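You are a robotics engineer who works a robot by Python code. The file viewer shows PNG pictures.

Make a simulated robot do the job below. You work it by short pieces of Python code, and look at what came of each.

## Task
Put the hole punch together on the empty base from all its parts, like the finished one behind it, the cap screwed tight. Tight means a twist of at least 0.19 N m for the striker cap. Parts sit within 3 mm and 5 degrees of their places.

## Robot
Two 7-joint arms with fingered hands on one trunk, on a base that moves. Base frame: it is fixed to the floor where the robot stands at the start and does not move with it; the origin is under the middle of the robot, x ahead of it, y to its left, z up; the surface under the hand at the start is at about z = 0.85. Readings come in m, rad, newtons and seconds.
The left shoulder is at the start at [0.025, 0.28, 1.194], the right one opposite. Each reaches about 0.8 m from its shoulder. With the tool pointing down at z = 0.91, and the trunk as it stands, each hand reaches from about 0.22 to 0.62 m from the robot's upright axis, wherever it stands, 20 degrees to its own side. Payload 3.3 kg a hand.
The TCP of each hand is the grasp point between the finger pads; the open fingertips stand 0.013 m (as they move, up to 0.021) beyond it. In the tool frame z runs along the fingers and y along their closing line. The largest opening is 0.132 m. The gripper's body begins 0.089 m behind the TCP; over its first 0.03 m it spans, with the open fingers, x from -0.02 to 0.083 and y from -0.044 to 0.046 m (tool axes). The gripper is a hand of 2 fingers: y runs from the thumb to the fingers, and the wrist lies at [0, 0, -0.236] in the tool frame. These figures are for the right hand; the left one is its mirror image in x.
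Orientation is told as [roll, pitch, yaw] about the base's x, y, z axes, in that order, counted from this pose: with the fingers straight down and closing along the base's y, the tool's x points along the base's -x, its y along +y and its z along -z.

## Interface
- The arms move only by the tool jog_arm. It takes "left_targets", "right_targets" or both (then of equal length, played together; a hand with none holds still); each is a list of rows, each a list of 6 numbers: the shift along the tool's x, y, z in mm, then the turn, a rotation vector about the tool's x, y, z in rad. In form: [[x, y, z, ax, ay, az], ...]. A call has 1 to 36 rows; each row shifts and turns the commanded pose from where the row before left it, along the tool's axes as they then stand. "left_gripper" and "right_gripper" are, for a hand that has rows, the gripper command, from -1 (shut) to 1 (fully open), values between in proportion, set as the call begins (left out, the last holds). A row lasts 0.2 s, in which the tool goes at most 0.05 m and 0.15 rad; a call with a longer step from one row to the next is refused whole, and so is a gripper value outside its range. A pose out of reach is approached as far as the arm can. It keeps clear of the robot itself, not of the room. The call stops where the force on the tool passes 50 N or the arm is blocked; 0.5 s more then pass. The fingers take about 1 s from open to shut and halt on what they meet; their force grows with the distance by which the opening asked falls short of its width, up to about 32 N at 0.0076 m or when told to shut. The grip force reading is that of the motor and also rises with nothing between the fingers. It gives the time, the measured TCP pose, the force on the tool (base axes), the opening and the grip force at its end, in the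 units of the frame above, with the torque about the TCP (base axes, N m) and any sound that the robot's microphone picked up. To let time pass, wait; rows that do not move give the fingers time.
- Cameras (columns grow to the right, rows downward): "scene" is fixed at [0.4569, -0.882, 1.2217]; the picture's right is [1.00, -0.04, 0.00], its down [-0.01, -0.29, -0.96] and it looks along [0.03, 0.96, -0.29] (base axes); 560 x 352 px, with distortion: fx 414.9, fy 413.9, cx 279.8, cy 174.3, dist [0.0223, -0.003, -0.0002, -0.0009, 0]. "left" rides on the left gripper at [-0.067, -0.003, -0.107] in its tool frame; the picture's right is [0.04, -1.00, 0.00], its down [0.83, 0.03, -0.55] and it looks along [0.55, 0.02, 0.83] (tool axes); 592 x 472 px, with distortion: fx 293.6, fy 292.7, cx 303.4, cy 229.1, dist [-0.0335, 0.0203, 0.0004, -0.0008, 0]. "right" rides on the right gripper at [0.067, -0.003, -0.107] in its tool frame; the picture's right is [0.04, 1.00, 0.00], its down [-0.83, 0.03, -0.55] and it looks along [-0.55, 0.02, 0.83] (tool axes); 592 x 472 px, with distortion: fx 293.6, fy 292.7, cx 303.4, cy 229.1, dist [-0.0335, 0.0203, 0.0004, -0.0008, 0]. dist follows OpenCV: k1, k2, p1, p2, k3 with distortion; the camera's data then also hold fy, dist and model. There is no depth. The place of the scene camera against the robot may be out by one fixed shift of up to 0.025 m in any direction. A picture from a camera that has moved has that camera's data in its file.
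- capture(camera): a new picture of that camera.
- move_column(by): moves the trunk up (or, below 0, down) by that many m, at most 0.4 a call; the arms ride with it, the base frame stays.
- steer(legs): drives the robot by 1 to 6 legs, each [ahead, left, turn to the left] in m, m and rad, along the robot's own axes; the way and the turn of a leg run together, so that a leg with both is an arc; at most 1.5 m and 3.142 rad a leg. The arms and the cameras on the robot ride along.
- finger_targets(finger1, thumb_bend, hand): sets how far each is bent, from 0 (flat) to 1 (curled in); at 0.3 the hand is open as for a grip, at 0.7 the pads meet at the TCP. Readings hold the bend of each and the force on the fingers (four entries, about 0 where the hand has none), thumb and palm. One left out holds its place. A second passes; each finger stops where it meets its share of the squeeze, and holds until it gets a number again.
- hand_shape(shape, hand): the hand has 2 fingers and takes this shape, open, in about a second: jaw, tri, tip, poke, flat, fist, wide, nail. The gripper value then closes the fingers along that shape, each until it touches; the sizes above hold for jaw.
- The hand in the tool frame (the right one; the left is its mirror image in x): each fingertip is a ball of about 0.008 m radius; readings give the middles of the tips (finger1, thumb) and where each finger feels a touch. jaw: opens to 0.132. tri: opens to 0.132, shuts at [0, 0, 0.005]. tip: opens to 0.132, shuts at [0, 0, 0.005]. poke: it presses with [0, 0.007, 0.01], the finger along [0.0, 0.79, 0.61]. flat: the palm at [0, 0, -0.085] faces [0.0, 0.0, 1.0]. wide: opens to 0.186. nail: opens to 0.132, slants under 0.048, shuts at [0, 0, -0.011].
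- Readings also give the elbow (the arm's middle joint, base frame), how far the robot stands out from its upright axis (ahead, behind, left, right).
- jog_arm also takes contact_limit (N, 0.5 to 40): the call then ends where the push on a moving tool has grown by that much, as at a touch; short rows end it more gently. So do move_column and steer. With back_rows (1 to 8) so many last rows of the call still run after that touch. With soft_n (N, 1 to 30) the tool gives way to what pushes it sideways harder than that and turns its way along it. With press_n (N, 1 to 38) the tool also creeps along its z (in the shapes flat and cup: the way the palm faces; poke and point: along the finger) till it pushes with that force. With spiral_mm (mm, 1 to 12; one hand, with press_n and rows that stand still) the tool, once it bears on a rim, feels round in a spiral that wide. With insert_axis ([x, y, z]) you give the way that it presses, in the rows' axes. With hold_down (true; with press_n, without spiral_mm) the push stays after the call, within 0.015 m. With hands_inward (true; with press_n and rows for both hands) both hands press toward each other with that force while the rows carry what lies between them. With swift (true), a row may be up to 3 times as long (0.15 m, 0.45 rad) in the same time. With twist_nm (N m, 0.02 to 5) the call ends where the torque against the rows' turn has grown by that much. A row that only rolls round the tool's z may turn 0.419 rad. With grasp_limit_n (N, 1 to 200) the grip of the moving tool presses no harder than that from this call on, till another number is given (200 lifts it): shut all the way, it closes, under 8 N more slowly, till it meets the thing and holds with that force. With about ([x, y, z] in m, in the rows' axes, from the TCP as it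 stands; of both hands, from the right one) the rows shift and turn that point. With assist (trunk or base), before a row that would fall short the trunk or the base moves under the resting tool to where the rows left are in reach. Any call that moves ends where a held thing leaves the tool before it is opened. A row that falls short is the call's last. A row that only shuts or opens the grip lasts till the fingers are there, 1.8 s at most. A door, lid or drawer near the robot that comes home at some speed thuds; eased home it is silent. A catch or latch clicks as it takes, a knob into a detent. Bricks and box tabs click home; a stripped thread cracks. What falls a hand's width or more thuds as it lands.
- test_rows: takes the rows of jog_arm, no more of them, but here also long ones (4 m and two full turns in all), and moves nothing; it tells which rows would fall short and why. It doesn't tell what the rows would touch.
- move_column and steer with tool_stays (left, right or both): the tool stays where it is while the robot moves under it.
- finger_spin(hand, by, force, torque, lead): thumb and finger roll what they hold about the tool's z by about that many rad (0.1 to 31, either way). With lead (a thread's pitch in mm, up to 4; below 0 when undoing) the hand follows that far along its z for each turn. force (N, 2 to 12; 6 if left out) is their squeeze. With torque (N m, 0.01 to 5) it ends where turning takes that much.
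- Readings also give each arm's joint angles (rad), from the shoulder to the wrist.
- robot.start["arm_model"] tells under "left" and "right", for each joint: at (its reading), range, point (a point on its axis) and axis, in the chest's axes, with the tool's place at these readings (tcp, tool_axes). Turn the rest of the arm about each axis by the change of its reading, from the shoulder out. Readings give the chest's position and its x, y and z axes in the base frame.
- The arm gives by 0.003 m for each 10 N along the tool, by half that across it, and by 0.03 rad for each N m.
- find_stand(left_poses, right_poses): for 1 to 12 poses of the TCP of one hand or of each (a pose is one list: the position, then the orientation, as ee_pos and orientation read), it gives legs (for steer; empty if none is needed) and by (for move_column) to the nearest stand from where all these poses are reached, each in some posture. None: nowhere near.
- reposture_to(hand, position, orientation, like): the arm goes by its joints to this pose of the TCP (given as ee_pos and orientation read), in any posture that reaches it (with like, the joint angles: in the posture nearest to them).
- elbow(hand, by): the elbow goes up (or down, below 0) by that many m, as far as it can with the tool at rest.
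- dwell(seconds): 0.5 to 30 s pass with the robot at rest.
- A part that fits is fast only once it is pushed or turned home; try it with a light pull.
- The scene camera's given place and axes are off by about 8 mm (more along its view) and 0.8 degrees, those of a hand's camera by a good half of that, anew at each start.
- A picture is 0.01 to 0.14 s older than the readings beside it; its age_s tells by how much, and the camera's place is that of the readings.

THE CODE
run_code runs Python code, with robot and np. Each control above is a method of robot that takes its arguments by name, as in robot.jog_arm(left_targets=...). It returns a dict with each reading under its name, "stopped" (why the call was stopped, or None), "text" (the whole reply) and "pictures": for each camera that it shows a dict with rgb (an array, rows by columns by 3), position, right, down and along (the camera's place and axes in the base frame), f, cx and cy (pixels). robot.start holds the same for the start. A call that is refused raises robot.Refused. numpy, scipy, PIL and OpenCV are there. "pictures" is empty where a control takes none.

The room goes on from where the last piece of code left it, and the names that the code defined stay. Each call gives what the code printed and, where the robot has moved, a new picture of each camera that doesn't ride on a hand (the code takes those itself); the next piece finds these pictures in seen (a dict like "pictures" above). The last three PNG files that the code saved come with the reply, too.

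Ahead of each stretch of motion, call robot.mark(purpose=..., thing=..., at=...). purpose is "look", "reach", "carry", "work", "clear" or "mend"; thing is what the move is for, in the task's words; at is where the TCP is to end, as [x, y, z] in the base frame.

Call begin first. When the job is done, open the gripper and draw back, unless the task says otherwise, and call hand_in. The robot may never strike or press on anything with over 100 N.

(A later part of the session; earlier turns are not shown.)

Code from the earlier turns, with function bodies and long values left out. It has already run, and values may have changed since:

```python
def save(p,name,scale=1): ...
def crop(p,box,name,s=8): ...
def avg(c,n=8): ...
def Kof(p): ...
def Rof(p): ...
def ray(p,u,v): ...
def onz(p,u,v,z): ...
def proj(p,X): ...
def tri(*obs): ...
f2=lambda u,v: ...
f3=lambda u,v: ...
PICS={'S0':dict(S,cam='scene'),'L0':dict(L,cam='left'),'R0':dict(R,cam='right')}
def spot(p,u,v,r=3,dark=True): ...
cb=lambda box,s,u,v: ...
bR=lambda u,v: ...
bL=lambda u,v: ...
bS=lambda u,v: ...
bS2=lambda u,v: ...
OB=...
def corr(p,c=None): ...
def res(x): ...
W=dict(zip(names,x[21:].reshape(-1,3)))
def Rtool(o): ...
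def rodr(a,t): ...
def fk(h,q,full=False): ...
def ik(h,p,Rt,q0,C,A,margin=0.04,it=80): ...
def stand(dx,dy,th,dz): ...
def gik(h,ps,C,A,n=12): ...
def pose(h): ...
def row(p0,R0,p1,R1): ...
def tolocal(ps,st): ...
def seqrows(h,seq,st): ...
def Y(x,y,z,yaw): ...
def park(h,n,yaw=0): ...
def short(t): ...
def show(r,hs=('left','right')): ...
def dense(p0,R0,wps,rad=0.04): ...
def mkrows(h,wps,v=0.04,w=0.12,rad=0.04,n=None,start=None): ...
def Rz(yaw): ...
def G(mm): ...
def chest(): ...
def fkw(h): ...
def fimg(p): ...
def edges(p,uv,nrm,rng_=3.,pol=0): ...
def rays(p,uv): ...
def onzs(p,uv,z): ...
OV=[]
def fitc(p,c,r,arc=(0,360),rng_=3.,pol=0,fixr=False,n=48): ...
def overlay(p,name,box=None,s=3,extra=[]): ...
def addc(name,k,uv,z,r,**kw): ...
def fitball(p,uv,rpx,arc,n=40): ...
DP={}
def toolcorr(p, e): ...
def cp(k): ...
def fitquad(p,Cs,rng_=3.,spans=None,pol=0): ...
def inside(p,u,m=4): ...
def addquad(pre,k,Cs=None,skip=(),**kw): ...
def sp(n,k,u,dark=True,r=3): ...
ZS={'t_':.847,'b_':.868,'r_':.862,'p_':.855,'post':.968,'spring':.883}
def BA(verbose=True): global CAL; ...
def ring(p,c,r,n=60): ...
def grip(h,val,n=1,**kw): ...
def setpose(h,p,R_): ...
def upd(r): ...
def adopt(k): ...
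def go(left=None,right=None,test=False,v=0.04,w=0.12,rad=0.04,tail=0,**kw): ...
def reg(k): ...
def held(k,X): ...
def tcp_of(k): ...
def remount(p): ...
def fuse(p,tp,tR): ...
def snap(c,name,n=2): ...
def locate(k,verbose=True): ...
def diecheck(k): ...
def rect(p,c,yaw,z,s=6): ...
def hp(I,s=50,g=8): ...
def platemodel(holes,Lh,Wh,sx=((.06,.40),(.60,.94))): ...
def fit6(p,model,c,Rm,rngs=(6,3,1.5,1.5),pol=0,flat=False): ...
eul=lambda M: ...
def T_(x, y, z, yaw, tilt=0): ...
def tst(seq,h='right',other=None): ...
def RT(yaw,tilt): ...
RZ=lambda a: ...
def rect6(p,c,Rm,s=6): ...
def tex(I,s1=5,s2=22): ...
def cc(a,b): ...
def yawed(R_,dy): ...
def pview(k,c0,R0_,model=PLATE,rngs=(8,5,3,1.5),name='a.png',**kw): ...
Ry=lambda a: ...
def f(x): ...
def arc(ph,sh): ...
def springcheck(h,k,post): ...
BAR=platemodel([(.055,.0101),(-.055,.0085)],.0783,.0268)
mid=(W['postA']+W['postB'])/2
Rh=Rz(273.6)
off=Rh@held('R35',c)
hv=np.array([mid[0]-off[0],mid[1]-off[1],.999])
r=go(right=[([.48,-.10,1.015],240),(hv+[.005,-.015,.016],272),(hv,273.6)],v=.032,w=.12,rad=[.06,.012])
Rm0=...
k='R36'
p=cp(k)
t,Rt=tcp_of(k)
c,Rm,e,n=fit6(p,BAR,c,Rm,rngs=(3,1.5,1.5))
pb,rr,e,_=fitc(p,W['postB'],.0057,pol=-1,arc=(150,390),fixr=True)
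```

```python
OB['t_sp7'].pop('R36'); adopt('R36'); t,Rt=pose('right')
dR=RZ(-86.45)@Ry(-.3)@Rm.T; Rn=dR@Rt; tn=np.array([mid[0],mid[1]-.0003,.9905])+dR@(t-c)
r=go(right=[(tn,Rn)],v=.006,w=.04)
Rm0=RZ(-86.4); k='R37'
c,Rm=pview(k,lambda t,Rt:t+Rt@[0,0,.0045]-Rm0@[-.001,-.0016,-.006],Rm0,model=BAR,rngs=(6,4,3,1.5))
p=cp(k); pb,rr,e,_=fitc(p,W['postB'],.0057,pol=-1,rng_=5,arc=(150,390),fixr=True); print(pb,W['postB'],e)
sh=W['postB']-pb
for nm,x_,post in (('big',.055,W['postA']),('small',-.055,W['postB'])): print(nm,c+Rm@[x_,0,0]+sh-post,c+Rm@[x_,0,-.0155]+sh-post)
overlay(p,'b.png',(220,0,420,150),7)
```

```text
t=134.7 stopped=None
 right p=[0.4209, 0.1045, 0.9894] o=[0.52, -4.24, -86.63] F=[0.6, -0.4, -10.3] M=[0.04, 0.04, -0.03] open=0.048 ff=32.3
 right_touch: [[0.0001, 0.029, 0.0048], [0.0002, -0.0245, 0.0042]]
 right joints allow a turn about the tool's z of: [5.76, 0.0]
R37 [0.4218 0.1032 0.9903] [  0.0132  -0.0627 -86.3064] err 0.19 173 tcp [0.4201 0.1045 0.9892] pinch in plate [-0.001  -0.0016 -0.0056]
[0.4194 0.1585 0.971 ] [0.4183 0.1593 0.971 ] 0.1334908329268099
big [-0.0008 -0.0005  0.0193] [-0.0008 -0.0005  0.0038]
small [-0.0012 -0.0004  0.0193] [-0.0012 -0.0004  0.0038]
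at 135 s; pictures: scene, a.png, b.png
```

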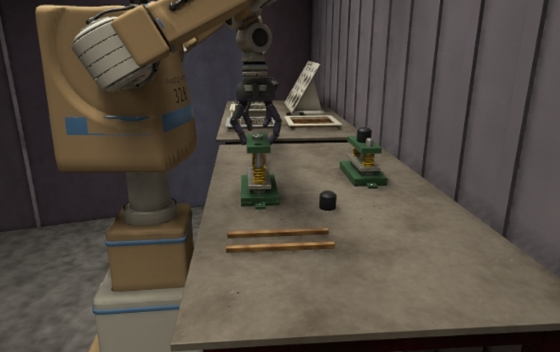

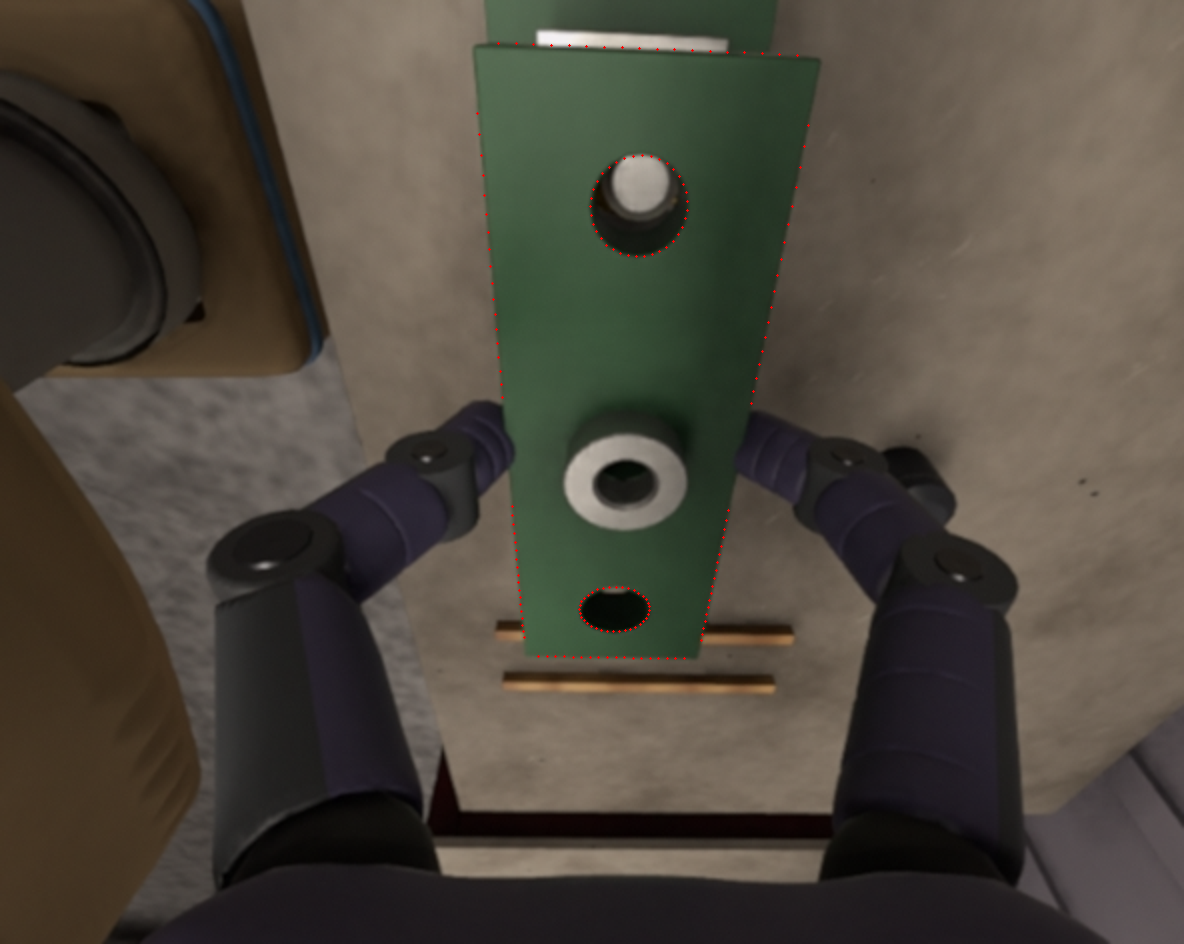

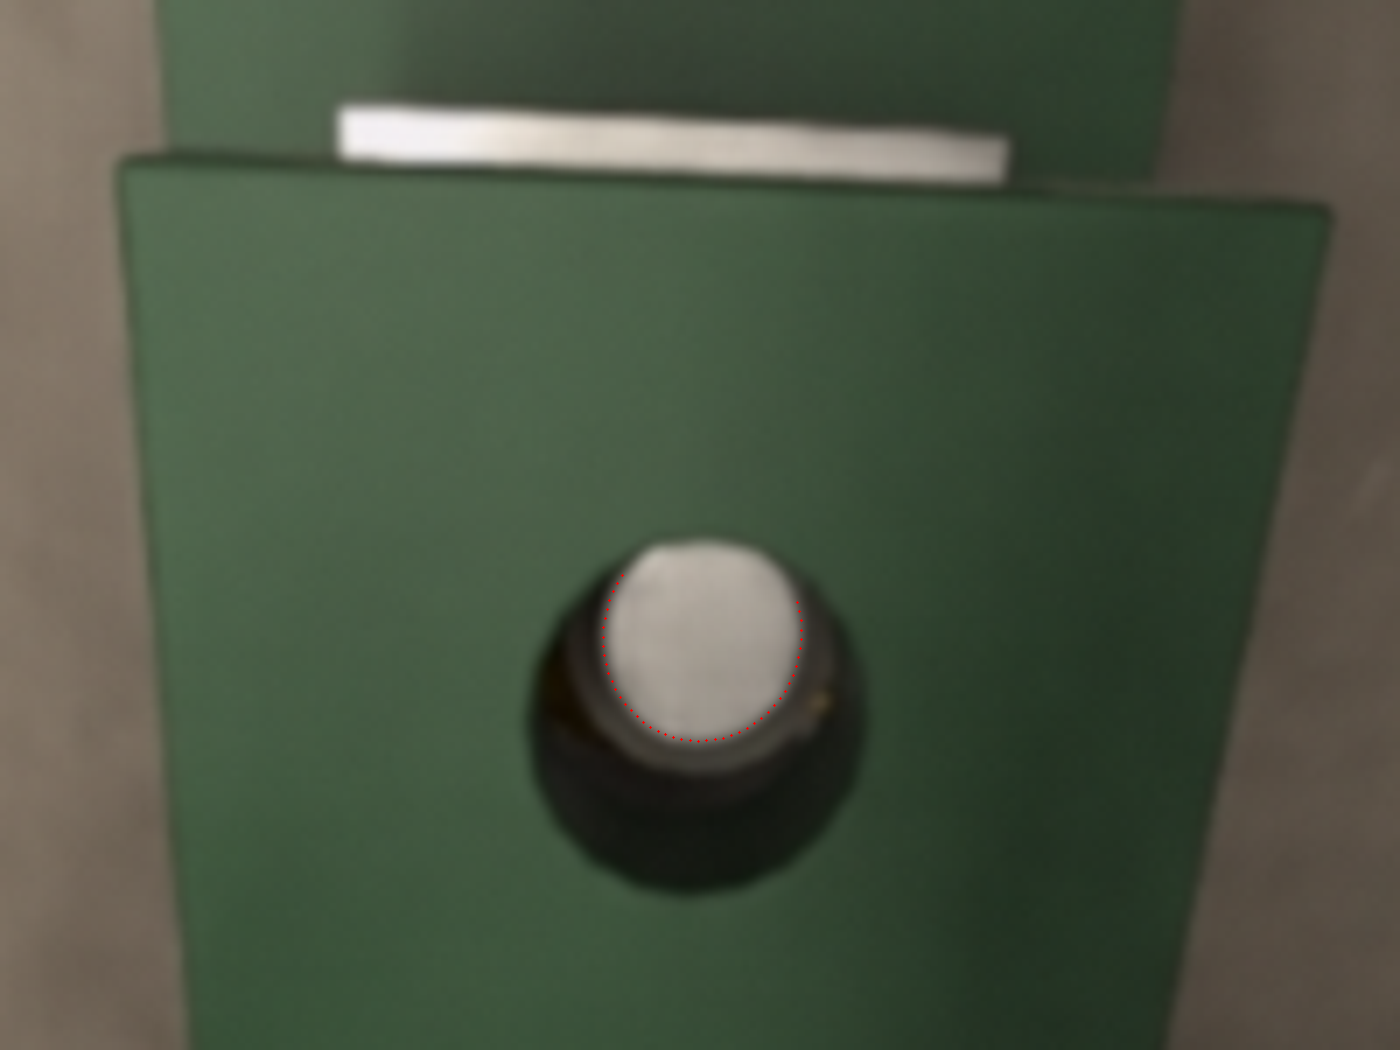

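```python
adopt('R37'); t,Rt=pose('right'); tn=t+[.0008,.0001,0]
r=go(right=[(tn+[0,0,-.003],Rt),(tn+[0,0,-.045],Rt)],v=.005,rad=.001,contact_limit=13,soft_n=2)
Rm0=RZ(-86.4); BARE=platemodel([],.0783,.0268)
c,Rm=pview('R38',lambda t,Rt:t+Rt@[0,0,.0045]-Rm0@[-.001,-.0016,-.006],Rm0,model=BARE,rngs=(4,3,1.5))
crop(snap('scene','S7'),(220,90,400,215),'b.png',8)
```

```text
t=137.3 stopped=stopped in row 11 (right hand): the force on the tool changed by as much as was asked; the commanded pose now lies on the row's line, as far along as the tool got
 right p=[0.4202, 0.1056, 0.9506] o=[0.63, -4.18, -86.75] F=[-1.3, 0.2, -6.3] M=[0.0, 0.04, -0.02] open=0.0485 ff=31.9
 right_touch: [[-0.0001, 0.029, 0.0049], [0.0002, -0.0253, 0.0035]]
 right joints allow a turn about the tool's z of: [5.76, -0.175]
 stopped in row 11 (right hand): the force on the tool changed by as much as was asked; the commanded pose now lies on the row's line, as far along as the tool got
R38 [0.4223 0.1037 0.9522] [  0.869    0.3787 -86.4593] err 0.09 98 tcp [0.4207 0.1049 0.9505] pinch in plate [-0.0009 -0.0016 -0.0063]
at 137 s; pictures: scene, a.png, b.png
```

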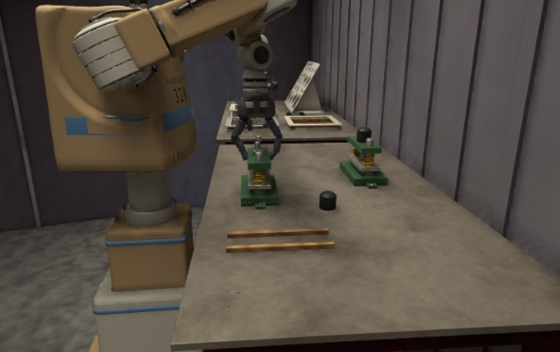

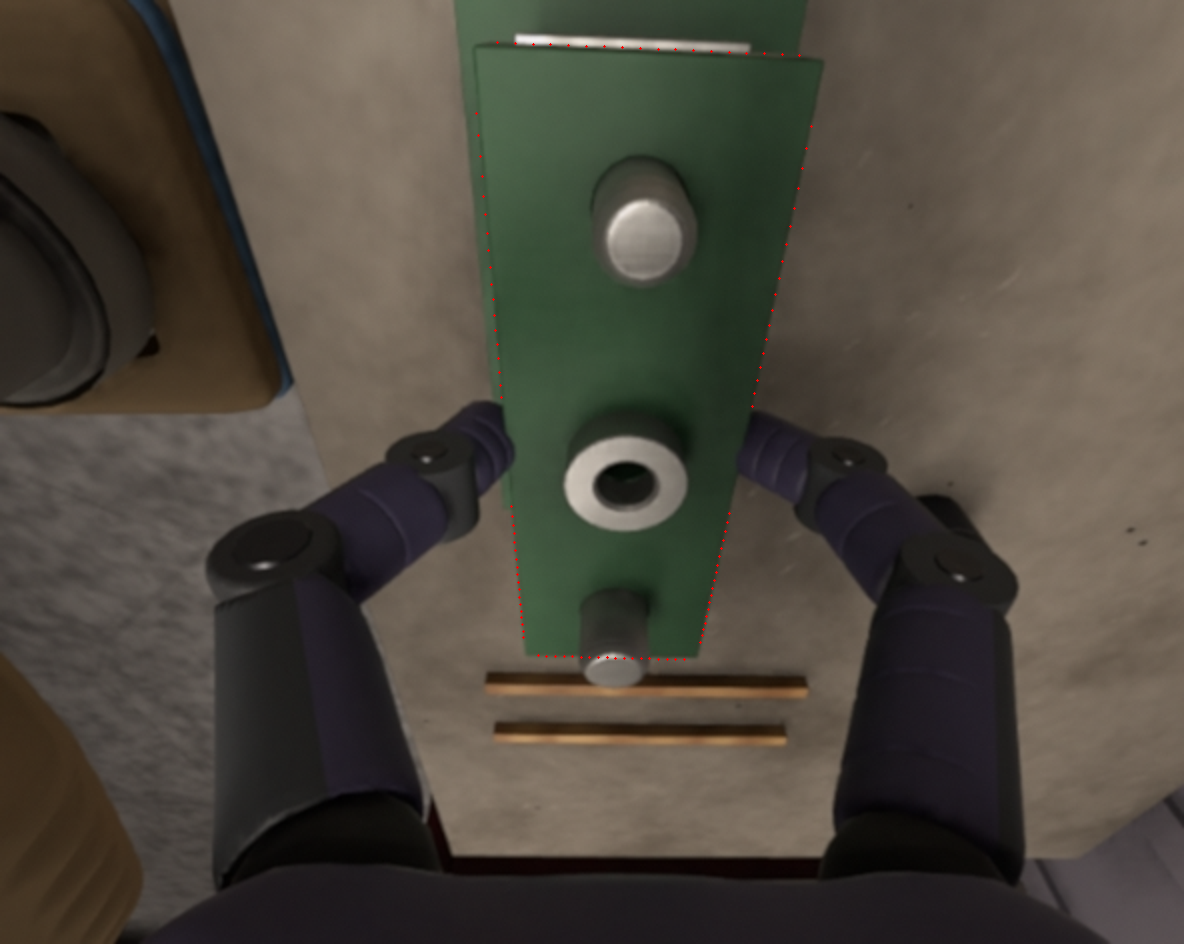

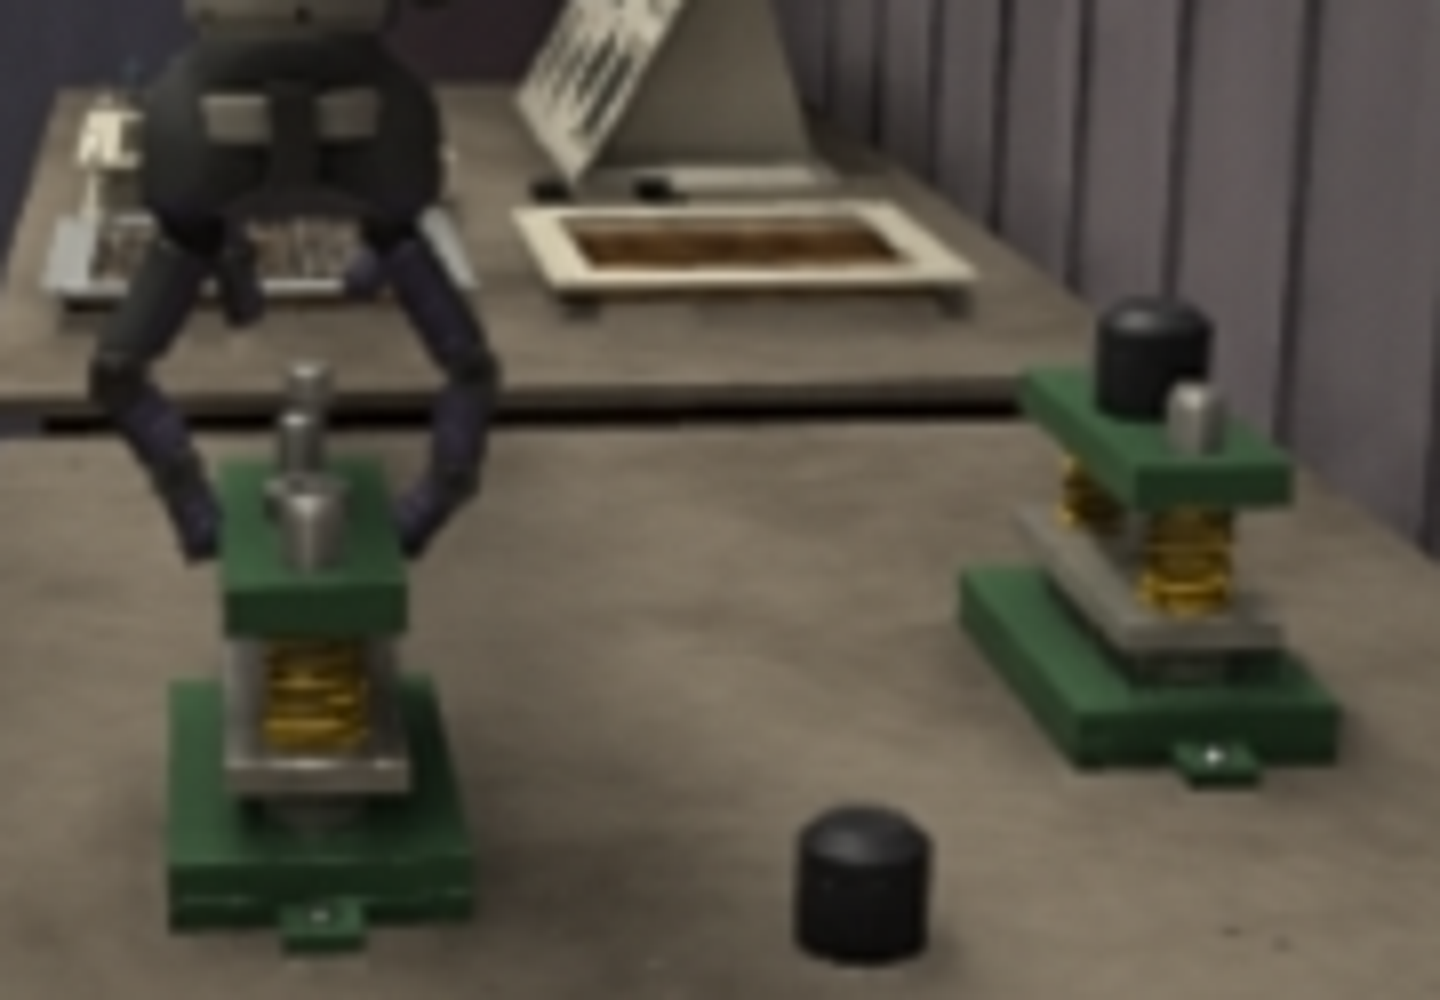

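```python
adopt('R38'); t,Rt=pose('right'); cp_=W['cap']
robot.mark(purpose='clear',thing='green bar',at=[t[0],t[1],1.0])
r=grip('right',G(62))
k='R39'; c,Rm=pview(k,c,Rm,model=BARE,rngs=(4,3,1.5),name='c.png')
addc('postB',k,f2(644,238),ZS['post'],.0057,pol=-1); addc('postA',k,f2(613,670),ZS['post'],.0073,pol=-1,arc=(10,170))
sp('t_sp10',k,(1143,543),r=4); sp('t_sp11',k,(1130,530),r=4); OV.clear(); locate(k); p=cp(k)
c,Rm,e,n=fit6(p,BARE,c,Rm,rngs=(3,1.5)); print('bar',c,eul(Rm),e)
for z in (.959,.960,.961,.962):
    bo,rr,e,_=fitc(p,[*mid[:2],z],.0135,pol=-1,rng_=4); bi,ri,e2,_=fitc(p,bo,.0068,pol=1); print(z,bo,rr*2,bi,ri*2)
OV.clear(); adopt(k); t,Rt=pose('right')
for yw in (200,215,230): print(yw,tst([Y(t[0],t[1],1.0,273),Y(.52,.02,1.0,250),Y(cp_[0],cp_[1],.92,yw),Y(cp_[0],cp_[1],.874,yw),Y(.55,0,1.02,yw),Y(mid[0],mid[1],1.02,270),Y(mid[0],mid[1],.975,270),Y(mid[0],mid[1],.975,170),Y(mid[0],mid[1],.975,70),Y(mid[0],mid[1],.975,-30)]))
```

```text
t=138.5 stopped=None
 right p=[0.4206, 0.1059, 0.95] o=[0.63, -4.18, -86.75] F=[0.4, -0.5, -0.6] M=[0.04, -0.02, 0.0] open=0.063 ff=0.0
 left_mean force: [0.01, 0.1, -0.05]
 right_mean force: [-0.05, -0.23, -0.59]
 right joints allow a turn about the tool's z of: [5.76, -0.175]
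 tips [[-0.0003, 0.04, 0.0055], [-0.0005, -0.04, 0.005]] [0.1, 0.1, 0.0, 0.0, 0.0, 0.0]
R39 [0.4221 0.1044 0.9527] [  0.3452   0.5061 -86.4345] err 0.14 96 tcp [0.4204 0.1057 0.9496] pinch in plate [-0.0011 -0.0017 -0.0075]
postB R39 [0.4186 0.159  0.971 ] dia 11.3 err 0.14
postA R39 [0.4251 0.0492 0.971 ] dia 13.6 err 0.07
R39 tcp [0.4202 0.1061 0.9497] [  0.5974  -4.1619 -86.6349] dp [-0.0002  0.0004  0.      0.0002  0.0003  0.001 ] {'postA': [0.1, 0.1], 'postB': [-0.1, -0.0], 't_sp10': [0.1, -0.1], 't_sp11': [-0.1, -0.0]}
bar [0.4219 0.1047 0.9526] [  0.3329   0.5052 -86.382 ] 0.14555101703705386
0.959 [0.4225 0.1019 0.959 ] 0.027447428091979444 [0.4225 0.1017 0.959 ] 0.014722917997393796
0.96 [0.4224 0.1028 0.96  ] 0.027172041027691125 [0.4224 0.1026 0.96  ] 0.014575184392836532
0.961 [0.4223 0.1036 0.961 ] 0.026896769788772402 [0.4223 0.1034 0.961 ] 0.014427506976888467
0.962 [0.4222 0.1044 0.962 ] 0.02662145980387853 [0.4222 0.1042 0.962 ] 0.01427983843144475
200 every row is in reach
215 every row is in reach
230 every row is in reach
at 139 s; pictures: scene, c.png
```

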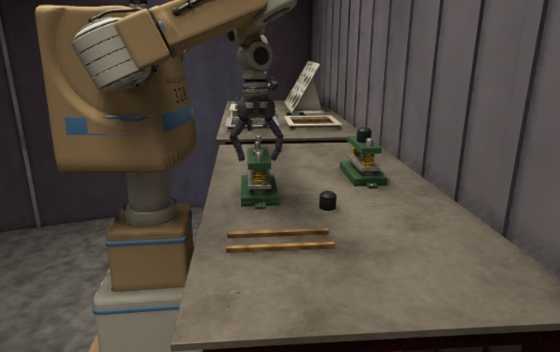

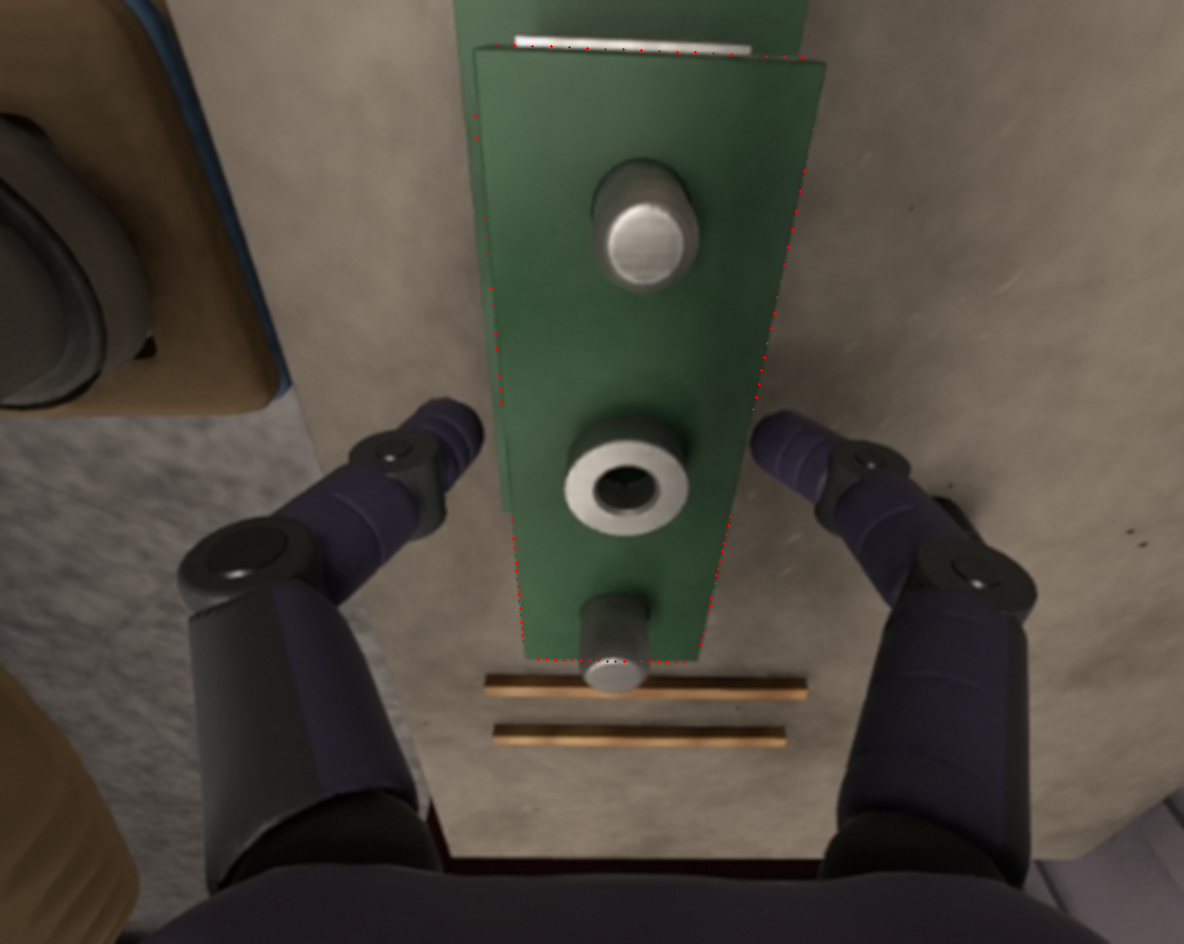

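```python
BOSS=np.array([.4220,.1045,.962])
robot.mark(purpose='reach',thing='striker cap',at=[cp_[0],cp_[1],.875])
r=go(right=[([t[0],t[1],1.003],272),([.54,.02,1.003],240),([cp_[0],cp_[1],.96],227),([cp_[0],cp_[1],.92],225)],rad=[.012,.04,.02])
if r: save(snap('right','R40'),'a.png',2); save(snap('left','L15'),'b.png',2)
```

```text
t=141.1 stopped=None
 right p=[0.5846, 0.0001, 0.9202] o=[0.06, -0.06, -135.1] F=[-0.6, -0.5, 0.4] M=[0.0, -0.04, -0.02] open=0.0625 ff=0.0
 right joints allow a turn about the tool's z of: [5.585, -0.873]
at 141 s; pictures: scene, a.png, b.png
```

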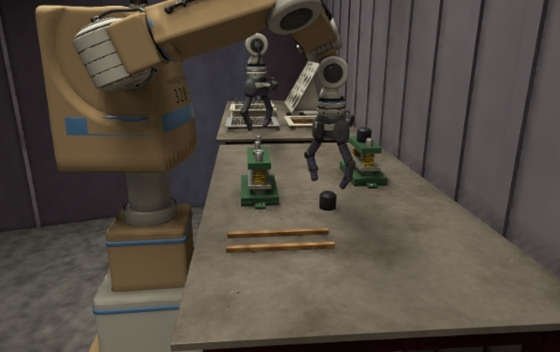

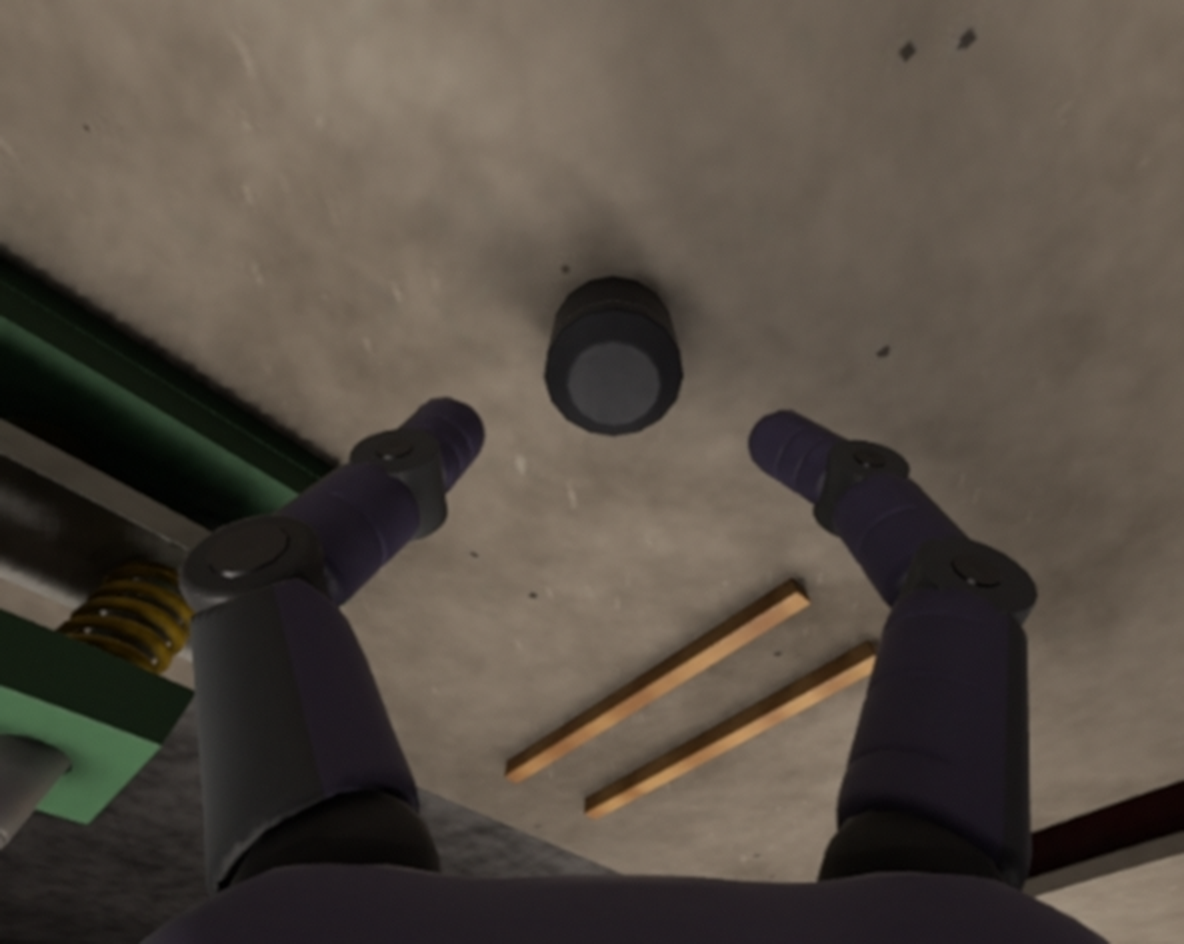

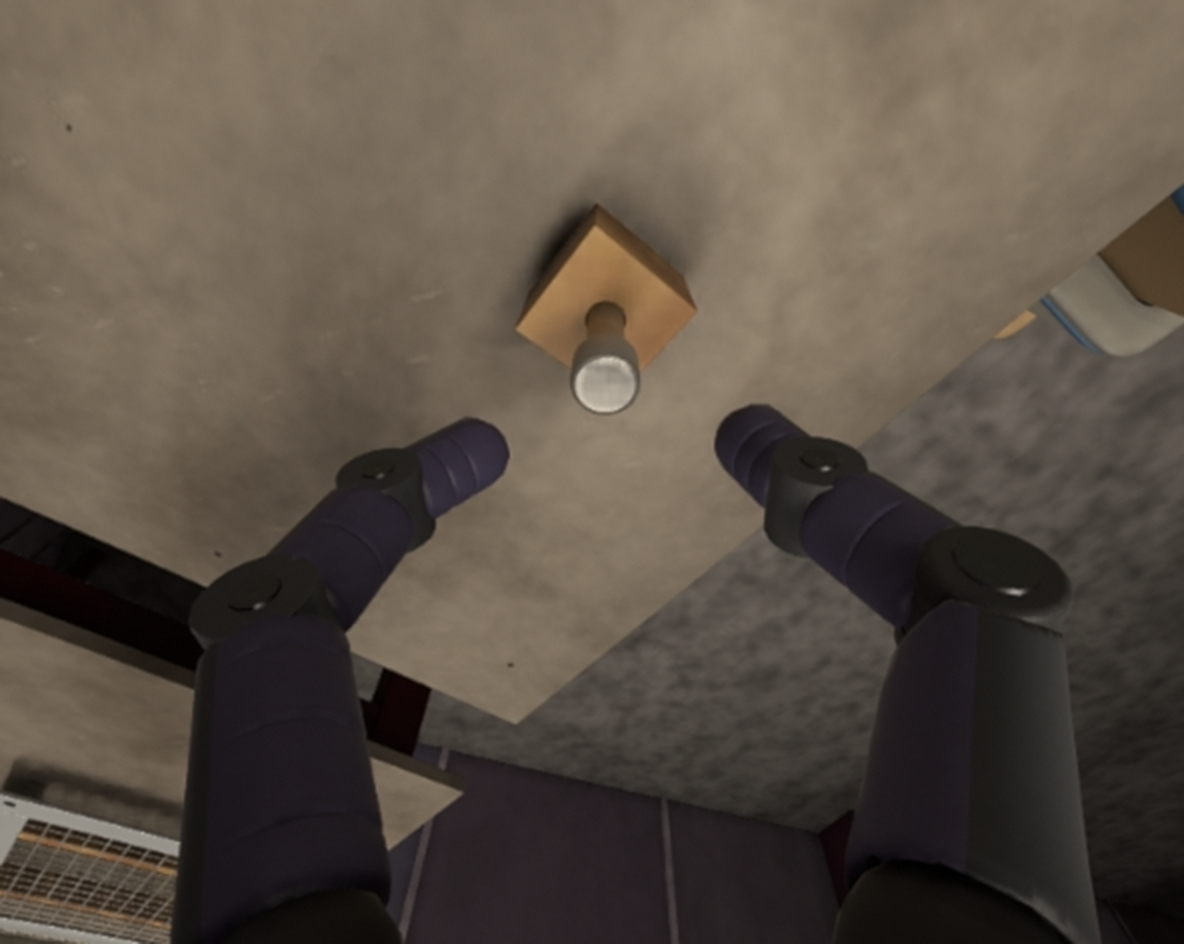

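```python
k='R40'; addc('cap',k,f2(613,383),.8859,.0127,pol=-1); sp('t_sp10',k,(966,39),r=6); sp('t_sp11',k,(907,50),r=6); sp('t_sp7',k,(883,351),r=4); sp('t_sp1',k,(474,554),r=3); sp('t_sp2',k,(533,595),r=3); sp('t_sp6',k,(778,654),r=3)
for k in ('L14','L15'):
    addc('pin',k,f2(605,384),.9393,.008,pol=-1); sp('t_sp9',k,(510,665),r=3); sp('t_sp8',k,(68,128),r=3)
OB['t_sp10'].pop('R25',None) if False else None
OV.clear(); BA(False); print(W['cap'],W['pin'],W['postA'],W['postB'])
for k in ('R40','L15'): locate(k)
p=cp('R14'); cc_=W['cap']
for z,r_ in ((.8497,.0192),(.870,.0192),(.879,.0192),(cc_[2],.0127)): OV.append((ring(p,[*cc_[:2],z],r_),None))
overlay(p,'a.png',(20,0,230,160),6)
p=cp('R40')
for z,r_ in ((.8497,.0192),(.870,.0192),(.879,.0192),(cc_[2],.0127)): OV.append((ring(p,[*cc_[:2],z],r_),None))
overlay(p,'b.png',(255,125,360,230),10)
p=cp('L9'); pn=W['pin']
for z,r_ in ((pn[2],.009),(pn[2]-.014,.009),(.89,.006)): OV.append((ring(p,[*pn[:2],z],r_,30),None))
overlay(p,'c.png',(340,270,450,420),8)
```

```text
cap R40 [ 0.5837 -0.      0.8859] dia 25.5 err 0.15
pin L14 [0.4143 0.3854 0.9393] dia 16.1 err 0.11
pin L15 [0.4148 0.3849 0.9393] dia 16.0 err 0.09
scene [-0.0003  0.0137 -0.0068 -0.0118 -0.0144 -0.0016] +- [0.0016 0.0013 0.0015 0.0014 0.0017 0.0024]
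left [-0.0004 -0.0031 -0.0007  0.0038 -0.0007  0.0062] +- [0.0003 0.0003 0.0005 0.0012 0.0014 0.0013]
right [-0.0014  0.     -0.0094  0.0104 -0.0043  0.0019] +- [0.0003 0.0003 0.0005 0.0009 0.0009 0.001 ]
{'t_': np.float64(0.8497), 'b_': np.float64(0.8711), 'r_': np.float64(0.8657), 'p_': np.float64(0.8592), 'post': np.float64(0.9712), 'spring': np.float64(0.8873)} sd z 0.0006 rms 0.52
[0.5836 0.0004 0.8858] [0.4144 0.3845 0.9394] [0.425  0.0496 0.9712] [0.4184 0.1592 0.9712]
R40 tcp [ 0.5838 -0.0002  0.9196] [   0.1277   -0.0474 -135.0812] dp [-0.0001  0.0002 -0.0006 -0.0003 -0.0002  0.0002] {'t_sp1': [0.1, -0.1], 't_sp2': [0.1, -0.1], 'cap': [-0.1, 0.0], 't_sp6': [-0.1, 0.2], 't_sp7': [0.0, 0.0], 't_sp10': [-0.0, 0.0], 't_sp11': [-0.0, -0.1]}
L15 tcp [0.413  0.3844 0.9745] [  0.0361  -0.0299 -44.7798] dp [-0.0003 -0.0004  0.0002  0.0002  0.0001 -0.0004] {'pin': [0.1, -0.0], 't_sp8': [0.0, -0.0], 't_sp9': [-0.1, 0.0]}
at 141 s; pictures: a.png, b.png, c.png
```

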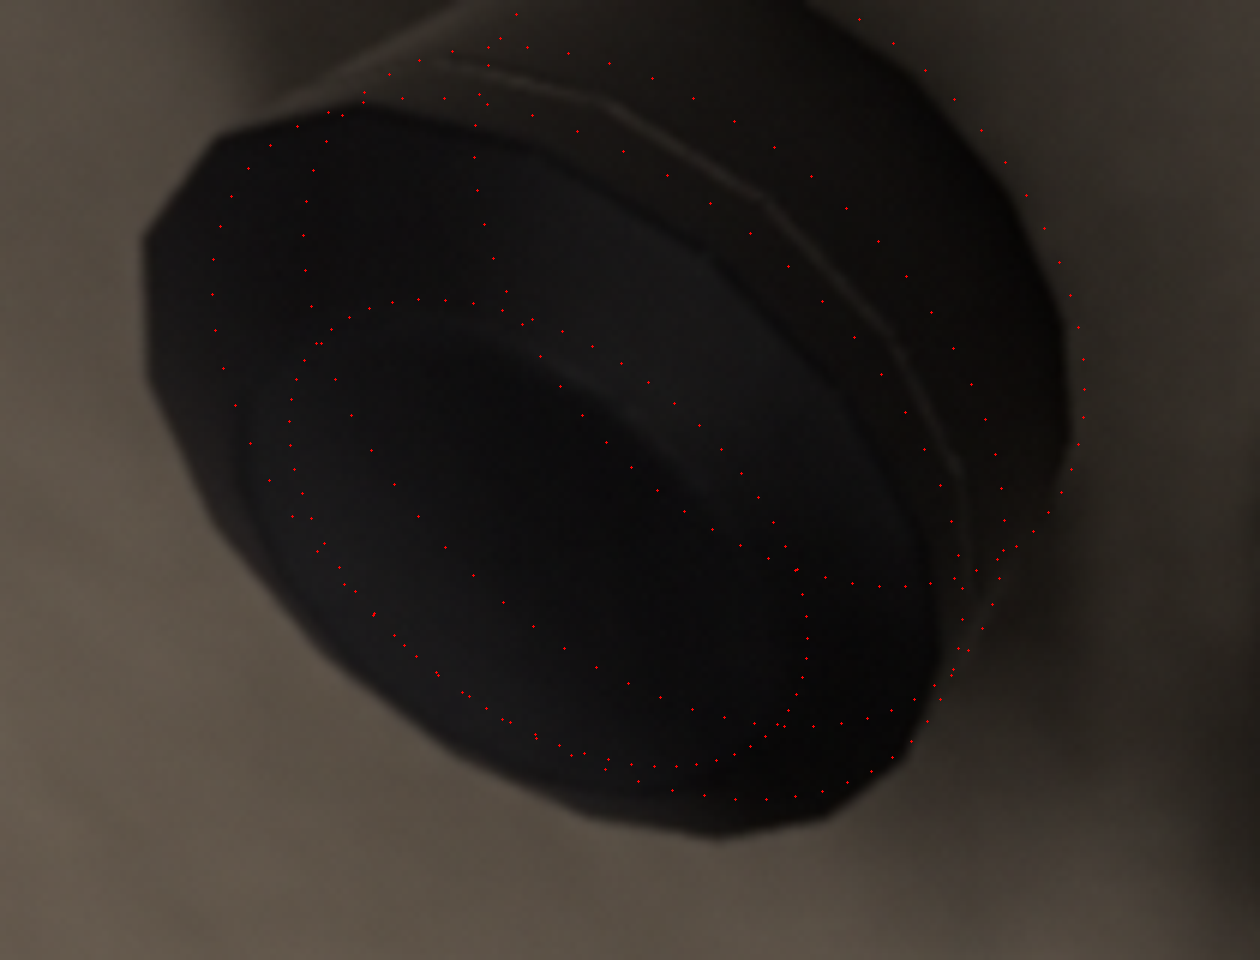

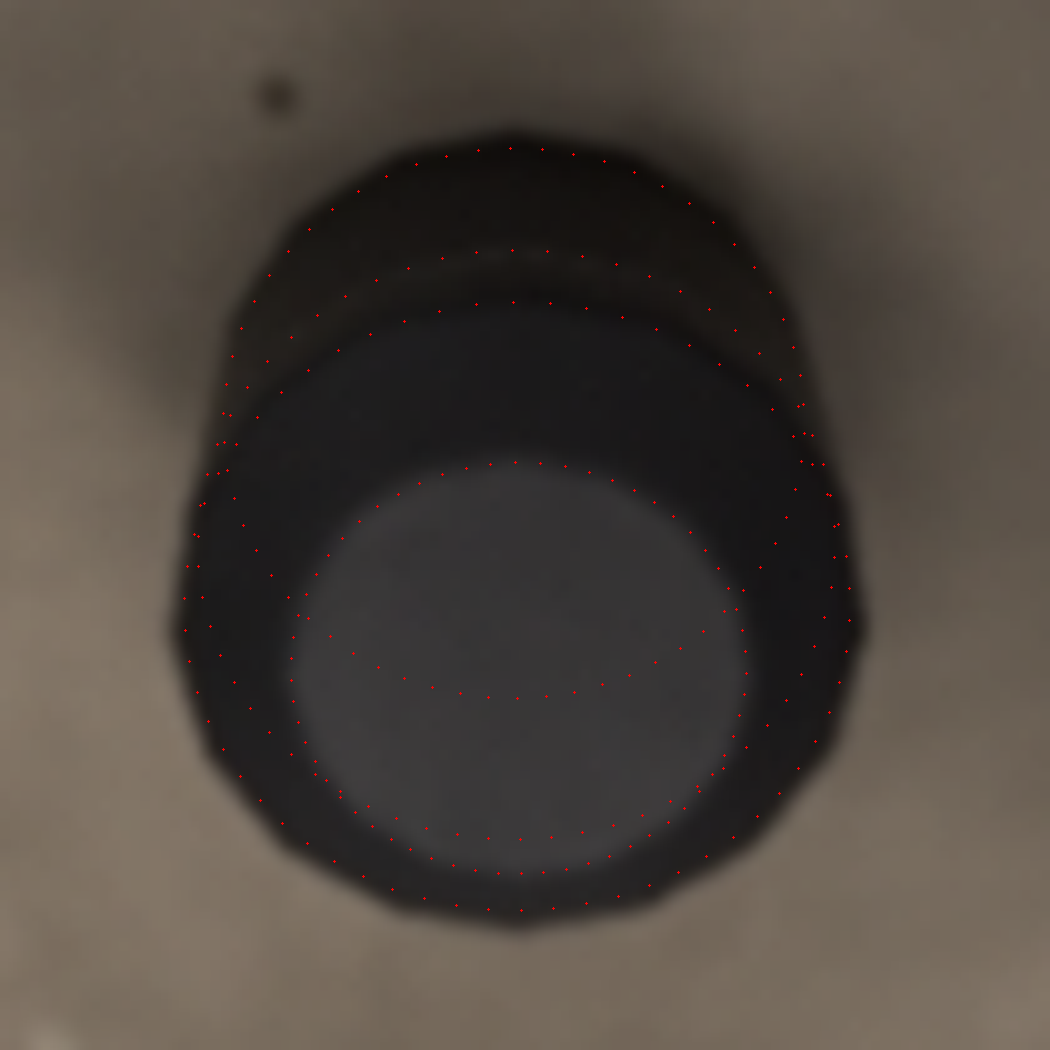

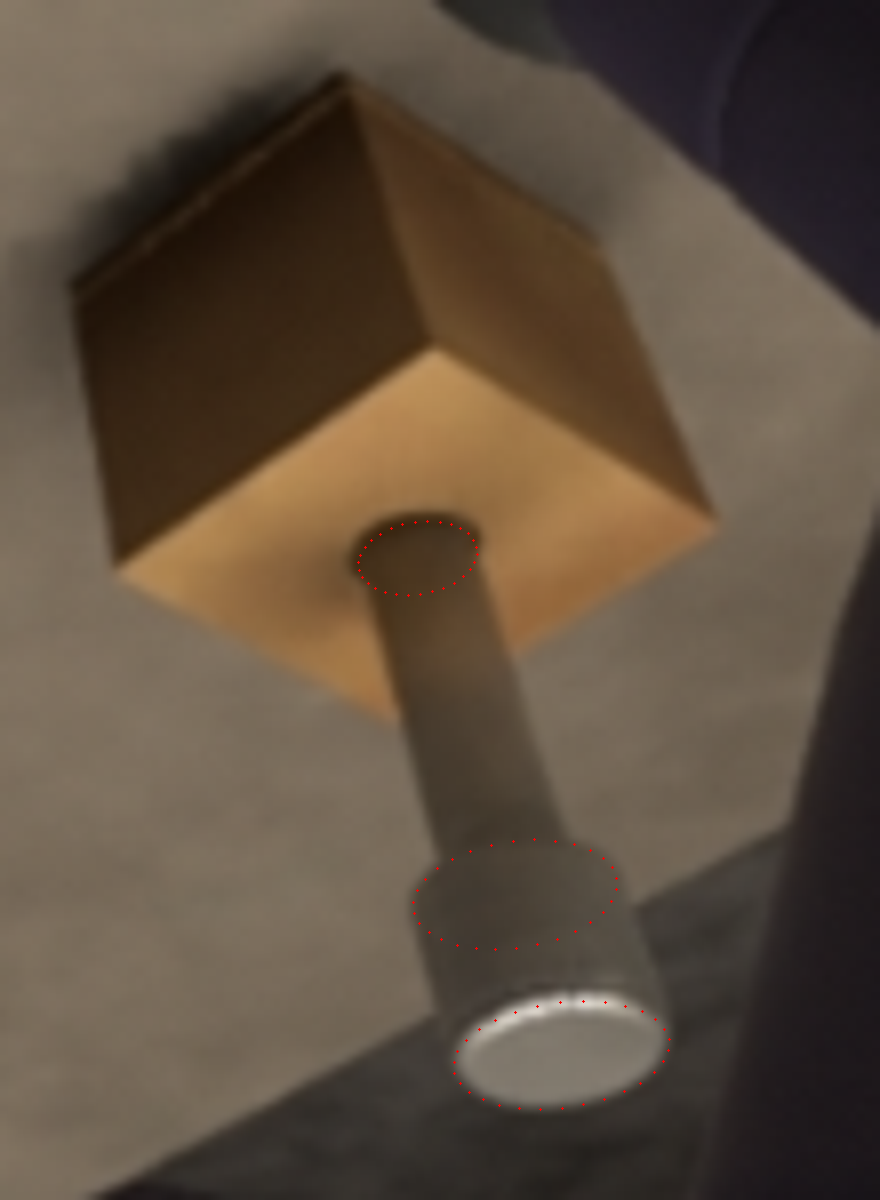

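```python
adopt('R40'); adopt('L15'); pn=W['pin']; cp_=W['cap']
robot.mark(purpose='reach',thing='punch pin',at=[pn[0],pn[1],.9374])
r=go(right=[([cp_[0],cp_[1],.8755],236)],left=[([pn[0],pn[1],.9374],-45)],v=.022,right_gripper=G(56),left_gripper=G(36))
r=upd(robot.jog_arm(left_targets=[[0]*6],right_targets=[[0]*6],left_gripper=-1,right_gripper=-1,grasp_limit_n=20)); show(r)
k='L16'; snap('left',k); DP[k]=np.zeros(6); p=cp(k); t,Rt=tcp_of(k)
c,rr,e,u=fitc(p,W['pin'],.008,pol=-1,rng_=5); PIN_T=held(k,c); print('pin',c,rr*2,e,PIN_T); overlay(p,'a.png',(200,90,420,300),5)
k='R41'; snap('right',k); DP[k]=np.zeros(6); p=cp(k); t,Rt=tcp_of(k)
c,rr,e,u=fitc(p,W['cap'],.0127,pol=-1,rng_=6); CAP_T=held(k,c); print('cap',c,rr*2,e,CAP_T); overlay(p,'b.png',(200,130,420,320),5)
```

```text
t=142.5 stopped=None
 left p=[0.414, 0.3836, 0.9369] o=[0.11, 0.0, -44.69] F=[-0.3, -1.3, 0.1] M=[0.02, 0.02, -0.02] open=0.0352 ff=0.1
 right p=[0.5843, -0.0005, 0.8758] o=[-0.11, 0.34, -124.1] F=[0.5, 0.1, 0.2] M=[-0.01, 0.0, 0.0] open=0.0556 ff=0.0
 left joints allow a turn about the tool's z of: [0.524, -5.411]
 right joints allow a turn about the tool's z of: [5.76, -0.524]
t=144.2 stopped=None
 left p=[0.4144, 0.3839, 0.9369] o=[0.11, 0.0, -44.69] F=[0.3, 0.0, 0.2] M=[-0.02, -0.01, -0.04] open=0.0143 ff=19.8
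 right p=[0.5832, -0.0011, 0.8749] o=[-0.11, 0.34, -124.1] F=[-0.3, 1.2, 0.0] M=[-0.06, -0.04, -0.02] open=0.0341 ff=20.7
 left_mean force: [-0.09, -0.18, 0.12]
 left_touch: [[-0.0003, 0.0085, 0.0052], [0.0004, -0.0092, 0.0034]]
 right_mean force: [0.12, -0.03, 0.21]
 right_touch: [[-0.0009, 0.0191, 0.0048], [0.0013, -0.0188, 0.0028]]
 left joints allow a turn about the tool's z of: [0.524, -5.411]
 right joints allow a turn about the tool's z of: [5.76, -0.524]
pin [0.4134 0.3849 0.9394] 0.01640675414988146 0.21904204019087242 [ 0.0009 -0.0005 -0.0019]
cap [ 0.5839 -0.0014  0.8858] 0.025387415422293728 0.11278221136592526 [-0.0003  0.0008 -0.0108]
at 144 s; pictures: scene, a.png, b.png
```

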